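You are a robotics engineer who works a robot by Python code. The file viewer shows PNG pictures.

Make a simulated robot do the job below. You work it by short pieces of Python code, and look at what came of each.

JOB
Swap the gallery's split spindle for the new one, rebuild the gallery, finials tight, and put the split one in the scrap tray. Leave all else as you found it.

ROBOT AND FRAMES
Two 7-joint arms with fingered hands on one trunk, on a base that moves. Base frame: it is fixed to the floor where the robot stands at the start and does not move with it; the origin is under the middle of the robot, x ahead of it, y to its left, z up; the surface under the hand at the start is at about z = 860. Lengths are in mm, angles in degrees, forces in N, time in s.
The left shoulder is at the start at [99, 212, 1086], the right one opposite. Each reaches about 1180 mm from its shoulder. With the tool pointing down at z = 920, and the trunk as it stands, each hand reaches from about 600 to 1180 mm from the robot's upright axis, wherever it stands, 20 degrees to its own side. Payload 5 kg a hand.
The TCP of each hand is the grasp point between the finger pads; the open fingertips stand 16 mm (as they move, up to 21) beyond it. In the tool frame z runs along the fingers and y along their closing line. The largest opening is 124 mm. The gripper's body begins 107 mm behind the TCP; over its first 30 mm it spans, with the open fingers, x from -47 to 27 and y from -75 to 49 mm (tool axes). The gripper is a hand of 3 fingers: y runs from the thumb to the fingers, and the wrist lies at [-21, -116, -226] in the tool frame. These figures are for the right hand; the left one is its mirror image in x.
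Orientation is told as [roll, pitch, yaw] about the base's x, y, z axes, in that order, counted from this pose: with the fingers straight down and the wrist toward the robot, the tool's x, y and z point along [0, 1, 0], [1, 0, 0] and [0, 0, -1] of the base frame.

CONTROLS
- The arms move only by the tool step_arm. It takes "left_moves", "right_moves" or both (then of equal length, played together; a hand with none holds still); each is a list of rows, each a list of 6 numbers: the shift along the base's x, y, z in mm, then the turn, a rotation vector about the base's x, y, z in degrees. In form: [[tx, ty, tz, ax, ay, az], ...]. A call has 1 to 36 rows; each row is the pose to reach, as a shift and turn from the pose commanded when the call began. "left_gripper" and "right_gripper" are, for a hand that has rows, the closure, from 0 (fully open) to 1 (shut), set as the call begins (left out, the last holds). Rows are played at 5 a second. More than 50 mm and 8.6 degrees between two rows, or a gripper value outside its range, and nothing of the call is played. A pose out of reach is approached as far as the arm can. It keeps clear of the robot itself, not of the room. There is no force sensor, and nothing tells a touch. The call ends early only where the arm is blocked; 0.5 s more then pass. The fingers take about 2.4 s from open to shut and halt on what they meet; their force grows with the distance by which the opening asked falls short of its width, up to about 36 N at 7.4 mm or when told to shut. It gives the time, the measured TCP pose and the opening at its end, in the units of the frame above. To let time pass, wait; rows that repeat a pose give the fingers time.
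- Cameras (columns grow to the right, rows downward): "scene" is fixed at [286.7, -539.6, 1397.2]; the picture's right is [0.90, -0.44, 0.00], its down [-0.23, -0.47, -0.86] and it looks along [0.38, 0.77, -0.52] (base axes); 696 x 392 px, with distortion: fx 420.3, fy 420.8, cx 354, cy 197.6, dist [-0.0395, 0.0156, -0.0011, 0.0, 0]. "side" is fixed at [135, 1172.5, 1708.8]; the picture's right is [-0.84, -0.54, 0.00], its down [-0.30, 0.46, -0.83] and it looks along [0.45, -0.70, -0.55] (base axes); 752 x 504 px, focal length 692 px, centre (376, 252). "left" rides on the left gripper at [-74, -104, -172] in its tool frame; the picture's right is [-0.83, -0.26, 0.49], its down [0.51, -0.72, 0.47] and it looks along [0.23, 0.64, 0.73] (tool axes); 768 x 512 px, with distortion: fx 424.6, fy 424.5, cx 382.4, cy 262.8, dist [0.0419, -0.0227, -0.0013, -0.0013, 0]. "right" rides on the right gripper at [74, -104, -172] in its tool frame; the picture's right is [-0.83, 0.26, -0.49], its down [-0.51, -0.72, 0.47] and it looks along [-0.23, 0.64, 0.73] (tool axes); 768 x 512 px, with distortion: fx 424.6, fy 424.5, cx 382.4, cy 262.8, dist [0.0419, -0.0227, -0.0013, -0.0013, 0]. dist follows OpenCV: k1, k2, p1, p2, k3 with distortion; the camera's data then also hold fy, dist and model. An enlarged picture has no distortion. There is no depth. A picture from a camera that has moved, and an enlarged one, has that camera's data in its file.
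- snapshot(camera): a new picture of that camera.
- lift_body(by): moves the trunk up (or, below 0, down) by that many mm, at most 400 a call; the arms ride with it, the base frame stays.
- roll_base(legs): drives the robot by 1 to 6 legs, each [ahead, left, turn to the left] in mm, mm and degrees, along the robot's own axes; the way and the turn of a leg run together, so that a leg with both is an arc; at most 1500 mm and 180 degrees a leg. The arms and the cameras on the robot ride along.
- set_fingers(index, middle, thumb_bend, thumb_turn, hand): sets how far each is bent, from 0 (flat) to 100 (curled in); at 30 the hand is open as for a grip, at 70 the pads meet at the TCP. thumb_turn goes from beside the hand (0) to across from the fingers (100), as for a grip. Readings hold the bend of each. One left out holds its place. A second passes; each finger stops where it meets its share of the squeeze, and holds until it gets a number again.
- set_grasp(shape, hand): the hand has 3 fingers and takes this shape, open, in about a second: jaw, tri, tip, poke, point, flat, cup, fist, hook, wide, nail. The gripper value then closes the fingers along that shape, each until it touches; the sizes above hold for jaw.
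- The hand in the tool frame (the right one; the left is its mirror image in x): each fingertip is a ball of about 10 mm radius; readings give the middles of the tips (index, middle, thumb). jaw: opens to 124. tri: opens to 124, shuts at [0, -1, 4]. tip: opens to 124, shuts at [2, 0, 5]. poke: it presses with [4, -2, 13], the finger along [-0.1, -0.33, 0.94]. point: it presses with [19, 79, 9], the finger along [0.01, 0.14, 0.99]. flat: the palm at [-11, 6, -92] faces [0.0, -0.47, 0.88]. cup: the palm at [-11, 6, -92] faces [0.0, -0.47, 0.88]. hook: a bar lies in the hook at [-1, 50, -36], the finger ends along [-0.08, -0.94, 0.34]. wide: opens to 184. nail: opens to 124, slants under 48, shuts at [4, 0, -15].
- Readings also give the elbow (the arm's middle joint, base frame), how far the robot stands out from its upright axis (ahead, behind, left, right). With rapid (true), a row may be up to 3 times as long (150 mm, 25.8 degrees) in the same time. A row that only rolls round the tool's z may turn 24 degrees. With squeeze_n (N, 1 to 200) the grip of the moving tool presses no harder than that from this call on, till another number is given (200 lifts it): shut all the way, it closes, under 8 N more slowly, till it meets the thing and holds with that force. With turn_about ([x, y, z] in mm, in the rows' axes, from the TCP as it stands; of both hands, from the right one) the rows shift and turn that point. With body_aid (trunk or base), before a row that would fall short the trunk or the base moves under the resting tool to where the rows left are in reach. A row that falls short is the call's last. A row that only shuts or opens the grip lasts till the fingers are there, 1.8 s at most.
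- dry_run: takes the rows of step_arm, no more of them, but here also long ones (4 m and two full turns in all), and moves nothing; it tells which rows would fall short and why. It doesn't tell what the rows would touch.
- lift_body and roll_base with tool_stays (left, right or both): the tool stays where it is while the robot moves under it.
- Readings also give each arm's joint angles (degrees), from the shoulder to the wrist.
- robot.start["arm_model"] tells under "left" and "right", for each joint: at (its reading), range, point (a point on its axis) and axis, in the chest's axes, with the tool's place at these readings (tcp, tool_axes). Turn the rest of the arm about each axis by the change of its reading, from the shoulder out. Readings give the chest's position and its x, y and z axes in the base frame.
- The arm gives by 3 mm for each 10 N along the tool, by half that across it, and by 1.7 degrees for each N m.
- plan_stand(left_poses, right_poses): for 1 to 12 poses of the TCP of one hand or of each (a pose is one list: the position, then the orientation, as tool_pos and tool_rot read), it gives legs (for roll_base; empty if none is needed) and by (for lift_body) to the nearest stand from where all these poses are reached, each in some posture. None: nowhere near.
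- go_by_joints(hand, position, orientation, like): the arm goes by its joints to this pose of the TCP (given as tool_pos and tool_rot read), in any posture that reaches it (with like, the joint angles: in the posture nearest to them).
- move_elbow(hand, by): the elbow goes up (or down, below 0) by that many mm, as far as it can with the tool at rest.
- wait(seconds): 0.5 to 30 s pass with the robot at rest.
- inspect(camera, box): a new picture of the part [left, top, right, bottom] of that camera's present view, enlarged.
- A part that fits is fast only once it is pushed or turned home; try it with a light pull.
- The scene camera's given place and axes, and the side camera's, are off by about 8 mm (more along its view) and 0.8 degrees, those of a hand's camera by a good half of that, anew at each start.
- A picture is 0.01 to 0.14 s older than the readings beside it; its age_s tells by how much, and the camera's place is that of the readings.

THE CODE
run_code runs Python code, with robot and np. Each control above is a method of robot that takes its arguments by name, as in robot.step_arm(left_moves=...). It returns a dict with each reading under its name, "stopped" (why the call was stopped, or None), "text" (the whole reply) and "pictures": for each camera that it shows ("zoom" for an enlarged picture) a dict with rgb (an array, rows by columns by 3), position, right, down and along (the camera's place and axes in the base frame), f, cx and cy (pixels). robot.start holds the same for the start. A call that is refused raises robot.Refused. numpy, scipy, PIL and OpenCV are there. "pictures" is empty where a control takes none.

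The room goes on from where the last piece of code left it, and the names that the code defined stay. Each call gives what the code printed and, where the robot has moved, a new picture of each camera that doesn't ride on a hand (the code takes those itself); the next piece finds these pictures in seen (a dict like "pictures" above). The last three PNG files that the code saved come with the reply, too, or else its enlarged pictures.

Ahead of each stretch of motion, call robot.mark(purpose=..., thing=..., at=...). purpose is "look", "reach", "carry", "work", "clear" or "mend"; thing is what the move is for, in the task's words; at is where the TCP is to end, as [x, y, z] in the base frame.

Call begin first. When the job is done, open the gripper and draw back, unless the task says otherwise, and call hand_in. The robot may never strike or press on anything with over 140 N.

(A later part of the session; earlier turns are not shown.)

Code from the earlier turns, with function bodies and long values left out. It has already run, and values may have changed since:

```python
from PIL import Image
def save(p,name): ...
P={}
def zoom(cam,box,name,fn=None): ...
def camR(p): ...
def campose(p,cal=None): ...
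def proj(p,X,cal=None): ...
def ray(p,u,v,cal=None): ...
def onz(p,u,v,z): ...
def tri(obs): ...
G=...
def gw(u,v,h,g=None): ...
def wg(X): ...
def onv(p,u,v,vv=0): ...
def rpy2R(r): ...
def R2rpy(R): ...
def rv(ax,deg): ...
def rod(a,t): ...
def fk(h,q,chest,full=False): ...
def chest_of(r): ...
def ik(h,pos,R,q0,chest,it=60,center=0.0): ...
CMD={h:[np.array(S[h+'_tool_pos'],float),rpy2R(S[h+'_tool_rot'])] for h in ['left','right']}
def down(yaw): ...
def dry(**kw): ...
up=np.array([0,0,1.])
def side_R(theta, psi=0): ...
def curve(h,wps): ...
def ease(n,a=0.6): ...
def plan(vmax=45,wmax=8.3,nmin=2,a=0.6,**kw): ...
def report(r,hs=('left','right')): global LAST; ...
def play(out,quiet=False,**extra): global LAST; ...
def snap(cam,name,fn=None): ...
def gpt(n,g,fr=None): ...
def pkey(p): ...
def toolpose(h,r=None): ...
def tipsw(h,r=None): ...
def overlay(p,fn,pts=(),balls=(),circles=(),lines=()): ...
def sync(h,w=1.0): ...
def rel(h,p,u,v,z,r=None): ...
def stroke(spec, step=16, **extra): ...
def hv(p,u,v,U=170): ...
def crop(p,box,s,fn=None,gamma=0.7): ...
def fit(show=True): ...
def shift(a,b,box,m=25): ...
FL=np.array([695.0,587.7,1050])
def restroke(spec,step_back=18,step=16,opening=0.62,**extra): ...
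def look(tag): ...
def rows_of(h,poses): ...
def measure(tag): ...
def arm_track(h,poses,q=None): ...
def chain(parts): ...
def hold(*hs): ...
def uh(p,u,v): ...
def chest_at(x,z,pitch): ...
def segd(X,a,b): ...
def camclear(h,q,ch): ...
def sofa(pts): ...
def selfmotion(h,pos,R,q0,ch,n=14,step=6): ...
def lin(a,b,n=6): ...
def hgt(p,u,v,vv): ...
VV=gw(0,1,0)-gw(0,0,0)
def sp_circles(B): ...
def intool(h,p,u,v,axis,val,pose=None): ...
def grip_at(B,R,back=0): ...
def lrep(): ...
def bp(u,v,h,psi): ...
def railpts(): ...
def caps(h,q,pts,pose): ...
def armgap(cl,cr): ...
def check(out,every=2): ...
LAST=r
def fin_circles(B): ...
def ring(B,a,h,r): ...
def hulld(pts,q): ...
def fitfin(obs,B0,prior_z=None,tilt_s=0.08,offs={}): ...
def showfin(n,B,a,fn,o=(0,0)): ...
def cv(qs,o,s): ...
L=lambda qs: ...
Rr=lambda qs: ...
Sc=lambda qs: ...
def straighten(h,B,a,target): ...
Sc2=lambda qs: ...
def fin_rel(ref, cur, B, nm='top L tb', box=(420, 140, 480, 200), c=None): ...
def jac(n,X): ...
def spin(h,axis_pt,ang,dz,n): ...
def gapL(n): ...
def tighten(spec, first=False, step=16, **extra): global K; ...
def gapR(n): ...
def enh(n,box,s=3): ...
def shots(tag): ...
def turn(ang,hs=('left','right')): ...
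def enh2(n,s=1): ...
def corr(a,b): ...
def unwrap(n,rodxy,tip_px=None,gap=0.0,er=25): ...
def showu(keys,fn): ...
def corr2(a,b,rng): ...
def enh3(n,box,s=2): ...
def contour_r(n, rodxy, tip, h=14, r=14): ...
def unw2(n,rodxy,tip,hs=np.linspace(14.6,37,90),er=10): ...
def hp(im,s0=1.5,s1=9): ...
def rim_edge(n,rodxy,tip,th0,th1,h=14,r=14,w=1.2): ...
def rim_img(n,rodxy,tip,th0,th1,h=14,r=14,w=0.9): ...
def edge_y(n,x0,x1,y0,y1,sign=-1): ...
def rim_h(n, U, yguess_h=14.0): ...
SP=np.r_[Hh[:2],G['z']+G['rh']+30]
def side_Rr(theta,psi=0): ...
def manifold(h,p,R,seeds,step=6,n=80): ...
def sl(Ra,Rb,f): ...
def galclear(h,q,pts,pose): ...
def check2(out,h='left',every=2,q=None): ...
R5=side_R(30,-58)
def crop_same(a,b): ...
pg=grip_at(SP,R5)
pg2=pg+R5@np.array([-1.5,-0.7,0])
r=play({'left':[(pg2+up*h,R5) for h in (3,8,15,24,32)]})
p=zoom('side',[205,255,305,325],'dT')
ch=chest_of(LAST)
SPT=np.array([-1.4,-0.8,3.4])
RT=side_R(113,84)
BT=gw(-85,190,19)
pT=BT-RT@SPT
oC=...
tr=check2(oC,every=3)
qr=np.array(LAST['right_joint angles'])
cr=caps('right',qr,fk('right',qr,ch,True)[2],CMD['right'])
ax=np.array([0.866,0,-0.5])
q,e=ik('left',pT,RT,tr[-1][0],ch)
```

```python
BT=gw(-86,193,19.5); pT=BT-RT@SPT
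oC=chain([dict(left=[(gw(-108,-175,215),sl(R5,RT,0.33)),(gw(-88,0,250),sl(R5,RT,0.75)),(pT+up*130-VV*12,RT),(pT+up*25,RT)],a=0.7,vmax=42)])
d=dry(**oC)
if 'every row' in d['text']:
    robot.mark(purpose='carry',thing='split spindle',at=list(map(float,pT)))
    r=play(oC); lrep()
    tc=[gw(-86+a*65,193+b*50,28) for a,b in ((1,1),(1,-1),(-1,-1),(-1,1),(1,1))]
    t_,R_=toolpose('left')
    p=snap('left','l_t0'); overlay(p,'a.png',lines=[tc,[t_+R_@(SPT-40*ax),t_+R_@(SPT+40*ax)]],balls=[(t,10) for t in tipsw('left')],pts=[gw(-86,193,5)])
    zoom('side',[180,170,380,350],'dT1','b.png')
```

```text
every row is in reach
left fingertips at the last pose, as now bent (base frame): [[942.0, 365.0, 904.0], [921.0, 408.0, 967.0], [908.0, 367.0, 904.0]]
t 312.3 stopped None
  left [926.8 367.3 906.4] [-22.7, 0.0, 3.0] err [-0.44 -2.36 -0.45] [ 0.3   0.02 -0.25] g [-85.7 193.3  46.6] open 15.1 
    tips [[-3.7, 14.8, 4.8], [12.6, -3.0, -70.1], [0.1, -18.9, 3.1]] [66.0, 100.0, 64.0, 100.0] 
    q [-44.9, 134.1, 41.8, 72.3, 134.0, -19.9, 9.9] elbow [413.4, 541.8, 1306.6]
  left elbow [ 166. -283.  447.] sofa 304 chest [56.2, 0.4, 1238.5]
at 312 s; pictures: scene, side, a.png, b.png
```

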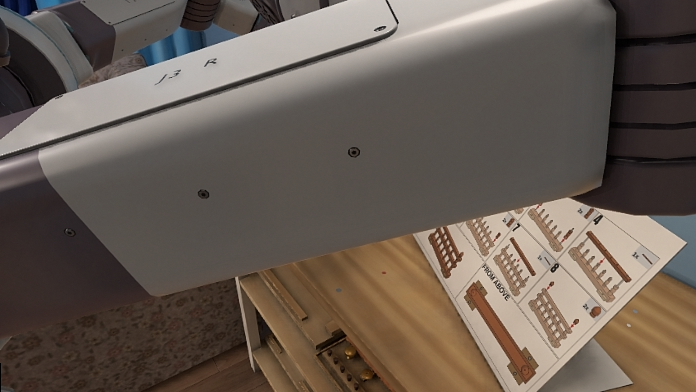

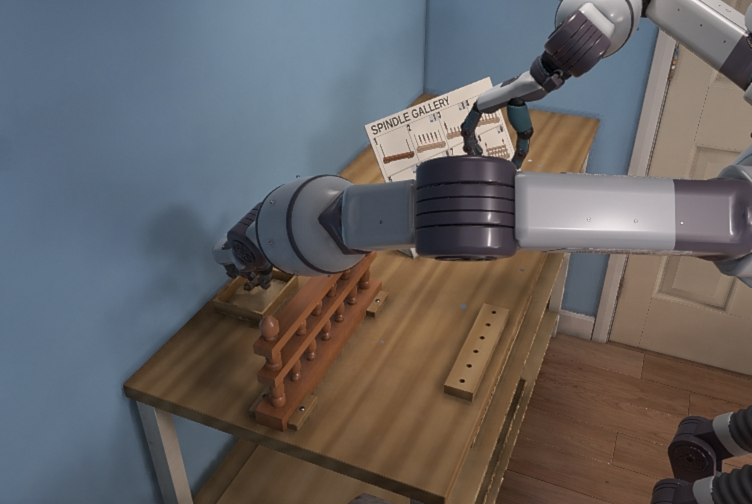

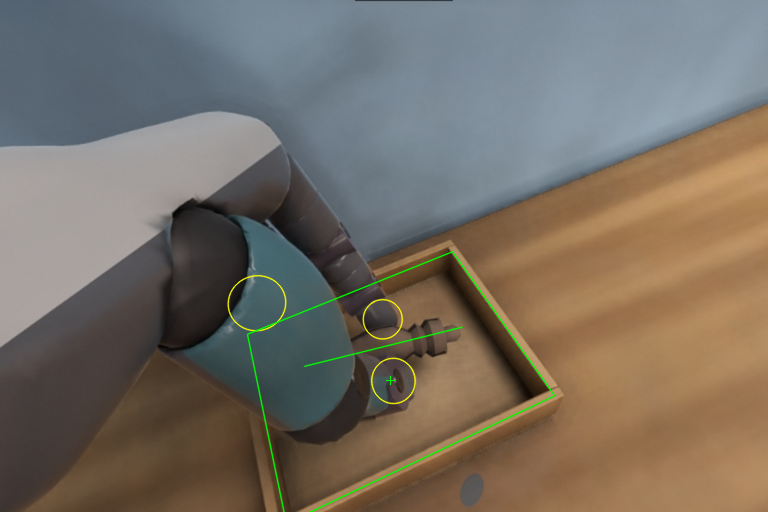

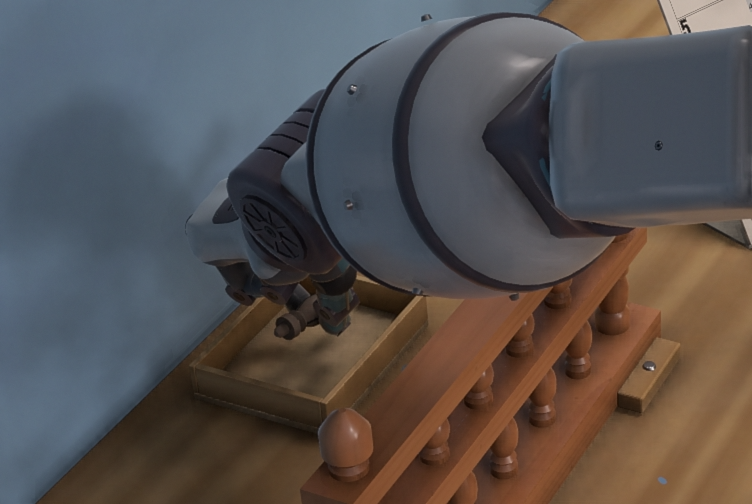

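```python
r=play({'left':[(pT+up*h,RT) for h in (19,11,5,1.5,0)]}); lrep()
t_,R_=toolpose('left'); print('centre',wg(t_+R_@SPT).round(1),'tips',[wg(t).round(1) for t in tipsw('left')])
p=zoom('left',[300,270,520,440],'l_t1'); overlay(p,'a.png',lines=[tc,[t_+R_@(SPT-40*ax),t_+R_@(SPT+40*ax)]],balls=[(t,10) for t in tipsw('left')],pts=[gw(-86,193,5)])
zoom('side',[205,245,305,325],'dT2','b.png')
for tgt in ((40,-170,290),(100,-200,300)):
    o=chain([hold('left'),hold('left'),dict(left=[(pT+up*70,RT),(pT+up*190-VV*50,RT),(gw(-30,-10,285),RT),(gw(*tgt),RT)])]); print(tgt); check2(o,every=3)
```

```text
t 313.9 stopped None
  left [927.2 368.9 881.9] [-22.7, -0.1, 3.0] err [-0.04 -0.76  0.05] [ 0.31 -0.08 -0.25] g [-84.2 193.9  22.1] open 15.1 
    tips [[-3.7, 14.8, 4.8], [12.6, -3.0, -70.1], [0.1, -18.9, 3.1]] [66.0, 100.0, 64.0, 100.0] 
    q [-47.9, 134.1, 43.3, 71.1, 134.1, -18.9, 8.6] elbow [423.0, 537.2, 1290.7]
  left elbow [ 165. -280.  430.] sofa 286 chest [55.7, 0.2, 1238.5]
centre [-86.7 192.8  19.5] tips [array([-91.1, 208. ,  19.2]), array([-45.4, 195. ,  81.9]), array([-83.3, 175. ,  19.2])]
(40, -170, 290)
 0 [-83. 194.  22.] q [-48. 134.  43.  71. 134. -19.   9.] e0 elb [ 164. -279.  430.] wr [ 36.  90. 221.] cam [-74.  91. 209.] camclr 110 sofa 287 gal (13, 2)
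 3 [-83. 194.  55.] q [-44. 134.  42.  72. 134. -20.  11.] e0 elb [ 167. -285.  450.] wr [ 36.  90. 254.] cam [-74.  91. 242.] camclr 110 sofa 307 gal (40, 2)
 6 [-84. 187. 135.] q [-35. 133.  38.  76. 133. -24.  15.] e0 elb [ 175. -304.  499.] wr [ 35.  83. 334.] cam [-74.  83. 322.] camclr 110 sofa 357 gal (101, 3)
 9 [-81. 133. 223.] q [-20. 131.  31.  87. 129. -27.  22.] e0 elb [ 202. -357.  563.] wr [ 38.  29. 422.] cam [-71.  30. 410.] camclr 110 sofa 410 gal (78, 4)
12 [-46.  31. 277.] q [  0. 123.  18. 102. 121. -30.  29.] e0 elb [ 261. -456.  595.] wr [ 74. -73. 477.] cam [-36. -72. 465.] camclr 110 sofa 419 gal (76, 4)
15 [ -7. -67. 288.] q [ 24. 115.   2. 114. 113. -35.  33.] e0 elb [ 317. -554.  571.] wr [ 112. -170.  487.] cam [   3. -170.  475.] camclr 110 sofa 398 gal (92, 4)
18 [  26. -140.  290.] q [ 49. 114. -21. 122. 113. -38.  31.] e0 elb [ 340. -636.  551.] wr [ 145. -244.  489.] cam [  36. -243.  477.] camclr 110 sofa 384 gal (128, 4)
20 [  40. -170.  290.] q [ 57. 117. -29. 125. 116. -37.  27.] e0 elb [ 339. -673.  558.] wr [ 159. -274.  489.] cam [  50. -274.  477.] camclr 110 sofa 386 gal (149, 4)
(100, -200, 300)
 0 [-83. 194.  22.] q [-48. 134.  43.  71. 134. -19.   9.] e0 elb [ 164. -279.  430.] wr [ 36.  90. 221.] cam [-74.  91. 209.] camclr 110 sofa 287 gal (13, 2)
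 3 [-83. 194.  56.] q [-44. 134.  42.  72. 134. -20.  11.] e0 elb [ 167. -285.  451.] wr [ 36.  90. 255.] cam [-74.  91. 243.] camclr 110 sofa 308 gal (41, 2)
 6 [-84. 186. 137.] q [-35. 133.  38.  76. 132. -24.  15.] e0 elb [ 175. -305.  501.] wr [ 35.  82. 337.] cam [-74.  82. 325.] camclr 110 sofa 359 gal (102, 3)
 9 [-80. 130. 226.] q [-20. 131.  30.  87. 128. -27.  23.] e0 elb [ 204. -361.  566.] wr [ 39.  26. 425.] cam [-70.  26. 413.] camclr 110 sofa 411 gal (77, 4)
12 [-42.  20. 279.] q [  3. 123.  17. 104. 120. -30.  30.] e0 elb [ 267. -466.  596.] wr [ 77. -84. 478.] cam [-33. -83. 466.] camclr 110 sofa 418 gal (77, 4)
15 [  7. -79. 293.] q [ 29. 113.  -2. 115. 113. -37.  32.] e0 elb [ 327. -572.  559.] wr [ 126. -183.  492.] cam [  17. -183.  481.] camclr 110 sofa 390 gal (101, 4)
18 [  61. -154.  299.] q [ 58. 115. -29. 121. 117. -40.  24.] e0 elb [ 345. -667.  543.] wr [ 181. -258.  498.] cam [  71. -258.  486.] camclr 110 sofa 378 gal (145, 4)
21 [ 100. -200.  300.] q [ 70. 120. -41. 122. 124. -41.  15.] e0 elb [ 340. -727.  549.] wr [ 219. -304.  499.] cam [ 110. -304.  487.] camclr 110 sofa 378 gal (173, 4)
21 [ 100. -200.  300.] q [ 70. 120. -41. 122. 124. -41.  15.] e0 elb [ 340. -727.  549.] wr [ 219. -304.  499.] cam [ 110. -304.  487.] camclr 110 sofa 378 gal (173, 4)
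at 314 s; pictures: scene, side, a.png, b.png
```

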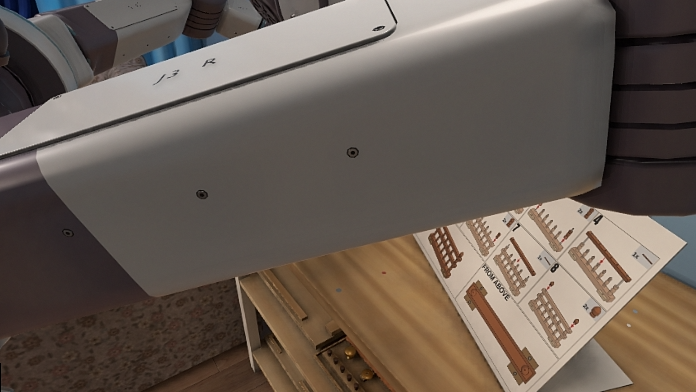

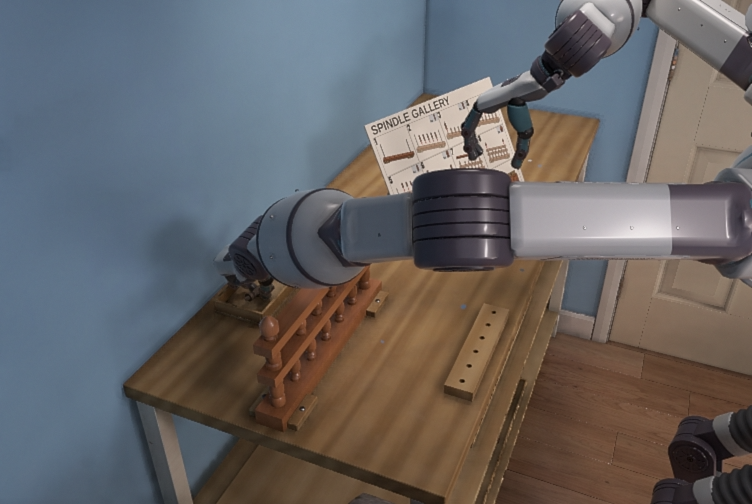

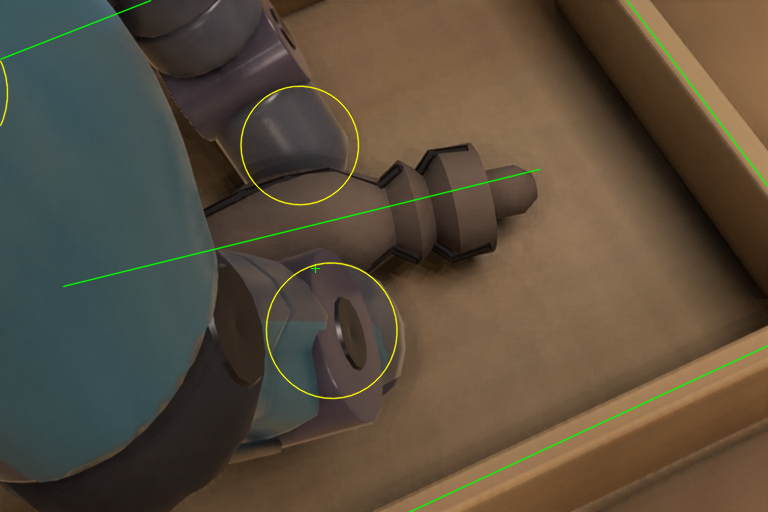

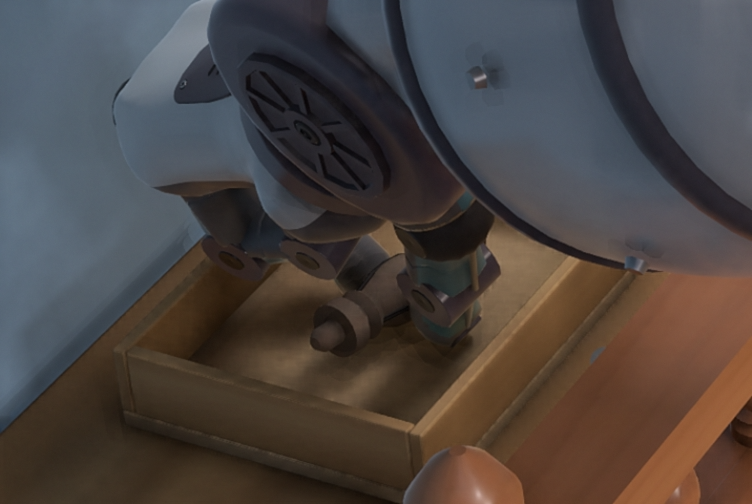

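```python
END=gw(40,-170,255)
robot.mark(purpose='clear',thing='split spindle',at=list(map(float,END)))
r=play({'left':[(pT+up*h,RT) for h in (0,0,4,14,30,50,70)]},left_gripper=0.73); lrep()
p=snap('left','l_t2','a.png'); zoom('side',[205,245,305,325],'dT3','b.png')
```

```text
t 316.8 stopped None
  left [928.8 368.9 953.6] [-22.7, -0.1, 3.0] err [ 1.56 -0.76  1.75] [ 0.31 -0.08 -0.25] g [-84.5 195.5  93.8] open 30.1 
    tips [[-0.1, 27.0, 5.7], [13.1, -5.0, -56.4], [-0.3, -27.8, 3.8]] [58.0, 93.0, 60.0, 100.0] 
    q [-39.8, 134.2, 39.5, 73.6, 134.7, -22.2, 11.2] elbow [410.1, 539.7, 1335.8]
  left elbow [ 167. -291.  476.] sofa 335 chest [56.1, -0.0, 1238.6]
at 317 s; pictures: scene, side, a.png, b.png
```

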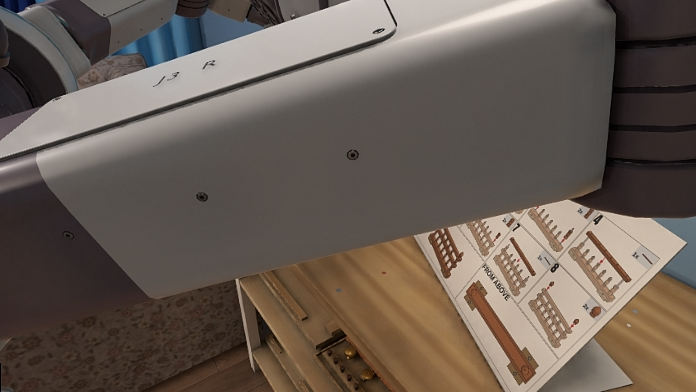

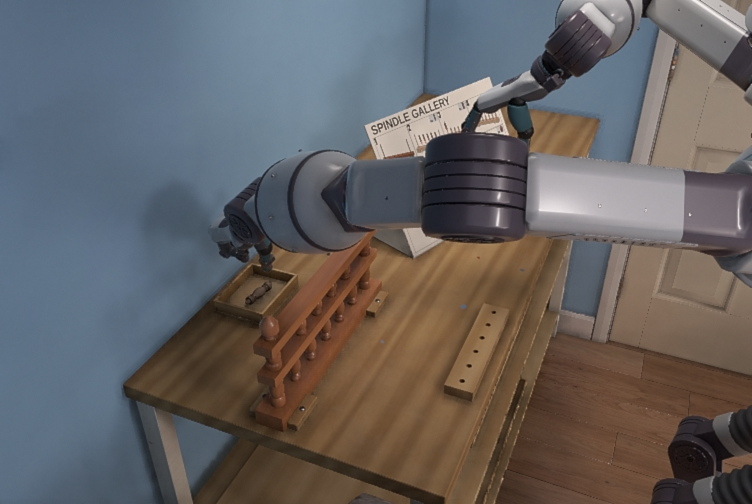

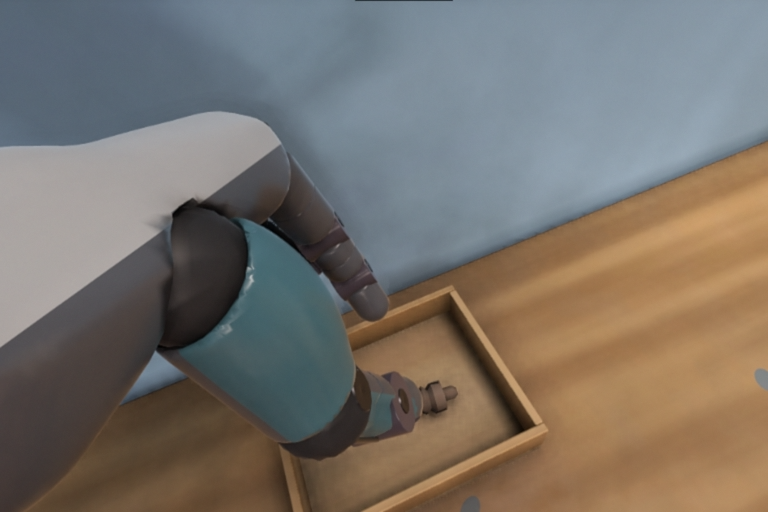

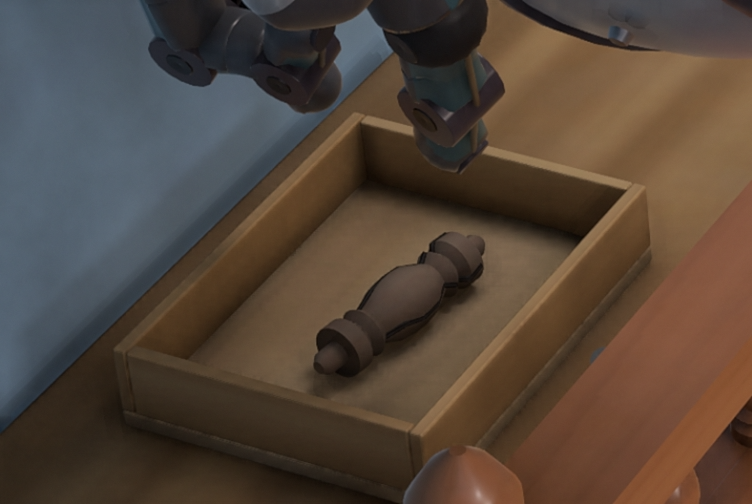

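```python
o=chain([dict(left=[(pT+up*175-VV*55,RT),(gw(-35,-10,250),RT),(END,RT)])])
tr=check2(o,every=3)
ok=min(galclear('left',q,pts,ps)[0] for (q,e,pts),ps in zip(tr,o['left'])); print(ok)
if ok>25:
    r=play(o,left_gripper=0.4); lrep()
    snap('left','l_end','a.png'); zoom('side',[190,190,450,450],'d_end','b.png')
```

```text
0 [-85. 189. 109.] q [-38. 134.  38.  75. 134. -22.  13.] e0 elb [ 170. -296.  488.] wr [ 34.  85. 308.] cam [-75.  86. 296.] camclr 110 sofa 344 gal (86, 2)
 3 [-85. 153. 183.] q [-26. 132.  32.  83. 131. -24.  19.] e0 elb [ 187. -334.  545.] wr [ 34.  49. 382.] cam [-75.  49. 370.] camclr 110 sofa 390 gal (79, 4)
 6 [-61.  63. 235.] q [ -7. 127.  20.  99. 125. -24.  26.] e0 elb [ 234. -415.  595.] wr [ 58. -41. 435.] cam [-51. -41. 423.] camclr 110 sofa 404 gal (42, 4)
 9 [-18. -52. 252.] q [ 17. 121.   0. 114. 117. -26.  31.] e0 elb [ 291. -527.  602.] wr [ 101. -156.  451.] cam [  -8. -155.  439.] camclr 110 sofa 379 gal (54, 4)
12 [  22. -137.  255.] q [ 42. 118. -21. 123. 116. -28.  28.] e0 elb [ 323. -623.  586.] wr [ 142. -241.  454.] cam [  32. -240.  442.] camclr 110 sofa 359 gal (100, 4)
14 [  40. -170.  255.] q [ 51. 120. -31. 126. 118. -29.  24.] e0 elb [ 326. -663.  586.] wr [ 159. -274.  454.] cam [  50. -274.  442.] camclr 110 sofa 353 gal (126, 4)
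42
t 320.3 stopped None
  left [ 547.4  430.5 1115.6] [-22.9, -0.3, 3.1] err [-0.66 -2.51  0.84] [ 0.12 -0.29 -0.15] g [  37.6 -171.1  255.8] open 75.3 
    tips [[-0.2, 47.1, 4.3], [13.2, -3.3, -56.6], [0.1, -48.8, 4.1]] [45.0, 93.0, 46.0, 100.0] 
    q [50.9, 120.2, -30.3, 125.9, 118.7, -28.5, 23.8] elbow [15.1, 632.8, 1444.9]
  left elbow [ 325. -663.  588.] sofa 355 chest [56.7, 0.6, 1237.2]
at 320 s; pictures: scene, side, a.png, b.png
```

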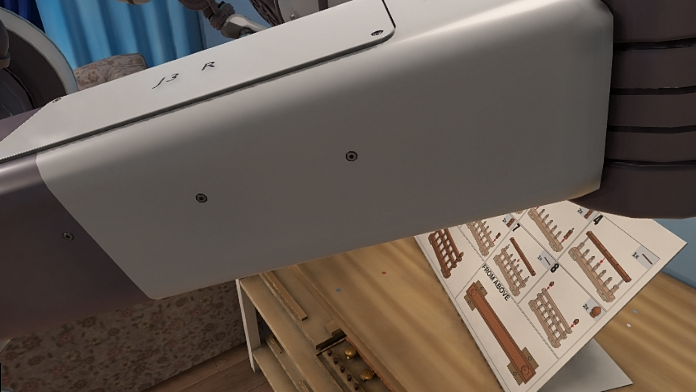

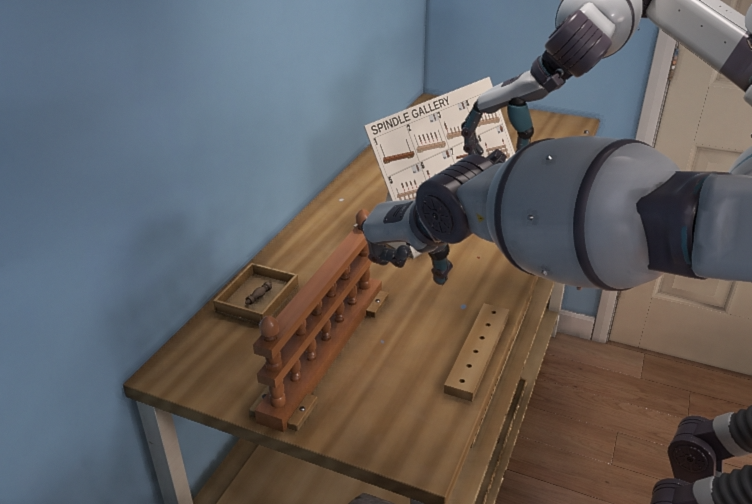

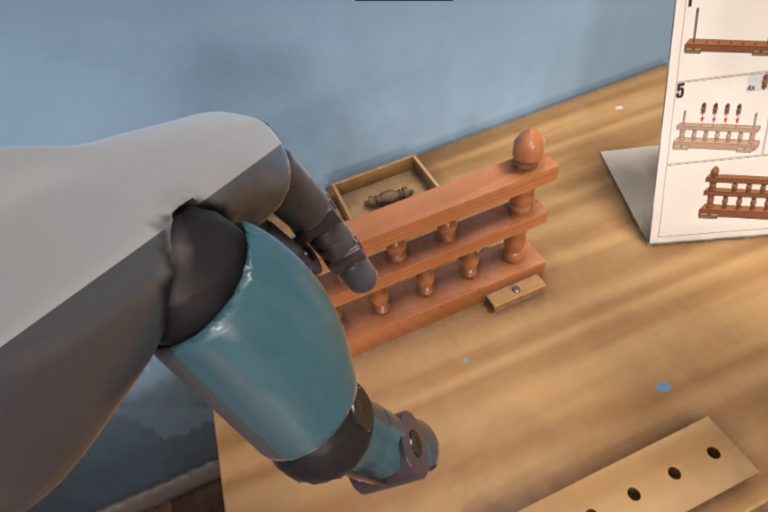

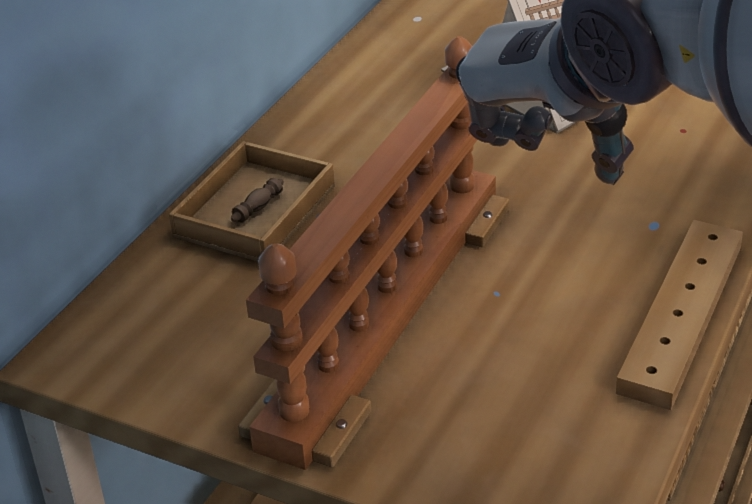

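```python
s0=np.asarray(robot.start['pictures']['side']['rgb']).astype(np.uint8); s1=np.asarray(snap('side','d_fin')['rgb']).astype(np.uint8)
Image.fromarray(np.hstack([s0,s1])).save('a.png')
P['st0']=dict(robot.start['pictures']['side'],cam='side')
for nm,b in dict(tray=(214,262,250,322),rack=(445,345,490,400),sheet=(366,105,440,170),gallery_left=(250,312,300,430)).items(): print(nm,shift('st0','d_fin',b,10))
zoom('side',[225,300,365,440],'d_l','b.png')
zoom('left',[320,110,580,360],'l_g','c.png')
```

```text
tray (-0.2, 0.1, 0.91)
rack (0.8, -0.2, 0.47)
sheet (0.0, -0.0, 0.45)
gallery_left (0.2, 0.2, 0.92)
at 320 s; pictures: a.png, b.png, c.png
```

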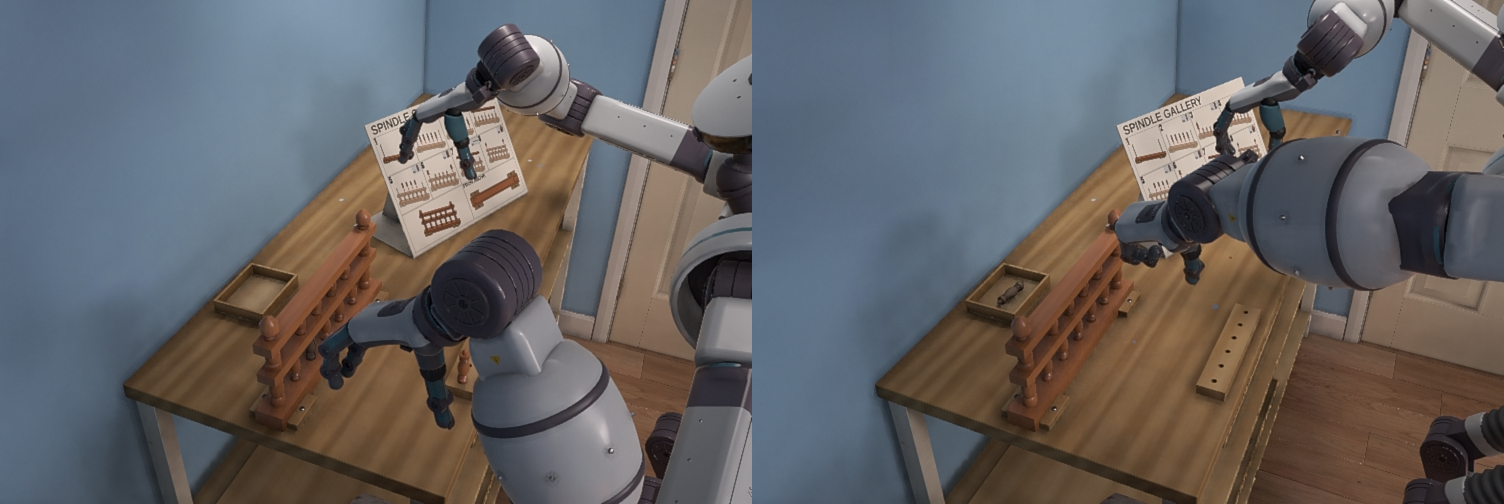

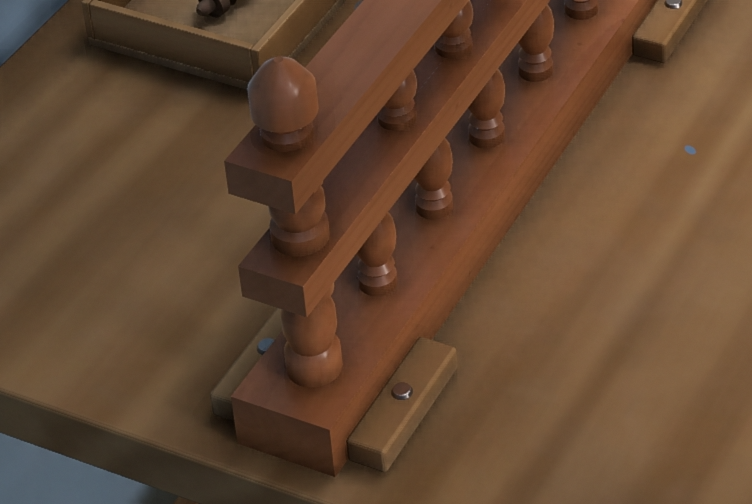

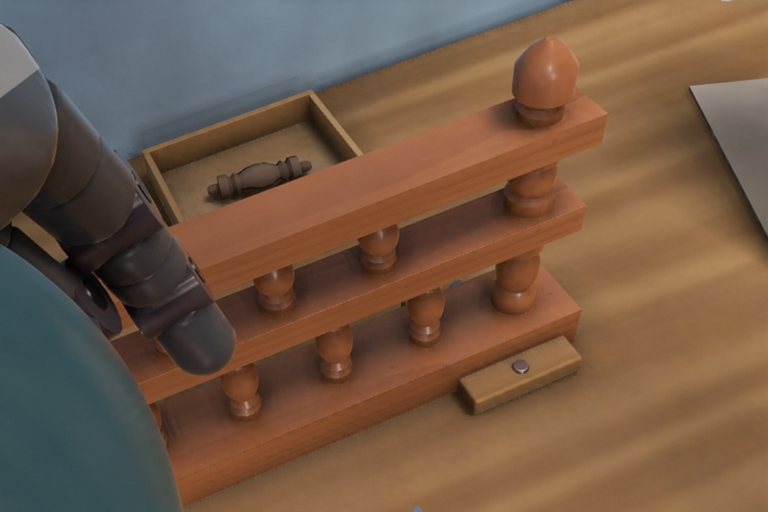

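```python
X=np.r_[FL[:2],G['z']+180]
for n,p in list(P.items())[:25]:
    if p.get('cam')=='side':
        u,v=proj(p,X)[0]; H,W=np.asarray(p['rgb']).shape[:2]
        if 0<u<W and 0<v<H: print(n,round(p['f']),round(p['cx'],1),round(p['cy'],1),(round(u),round(v)),rim_h(n,1))
zoom('side',[235,305,305,355],'dL','a.png'); print('now',rim_h('dL',1),P['dL']['f'],P['dL']['cx'],P['dL']['cy'])
```

```text
d1 2684 631.9 -205.5 (220, 95) 12.86
side0 692 376.0 252.0 (270, 329) 14.9
now 12.24 6979.0 1444.5 -534.2
at 320 s; pictures: a.png
```

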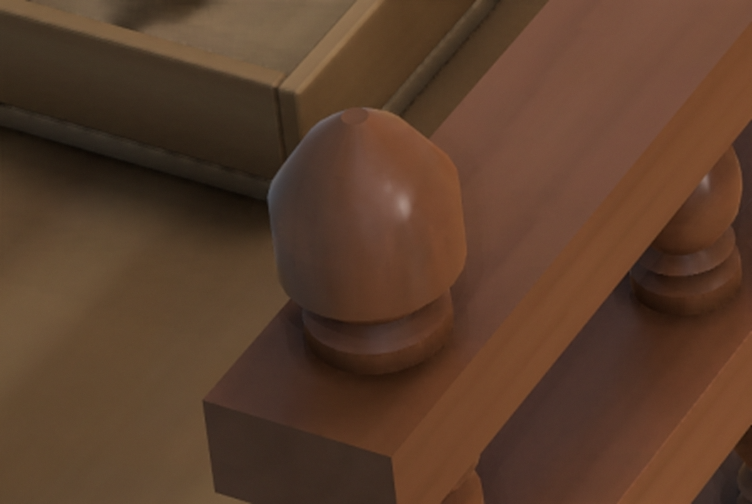

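Request:
hand_in()

```text
Handed in.
```

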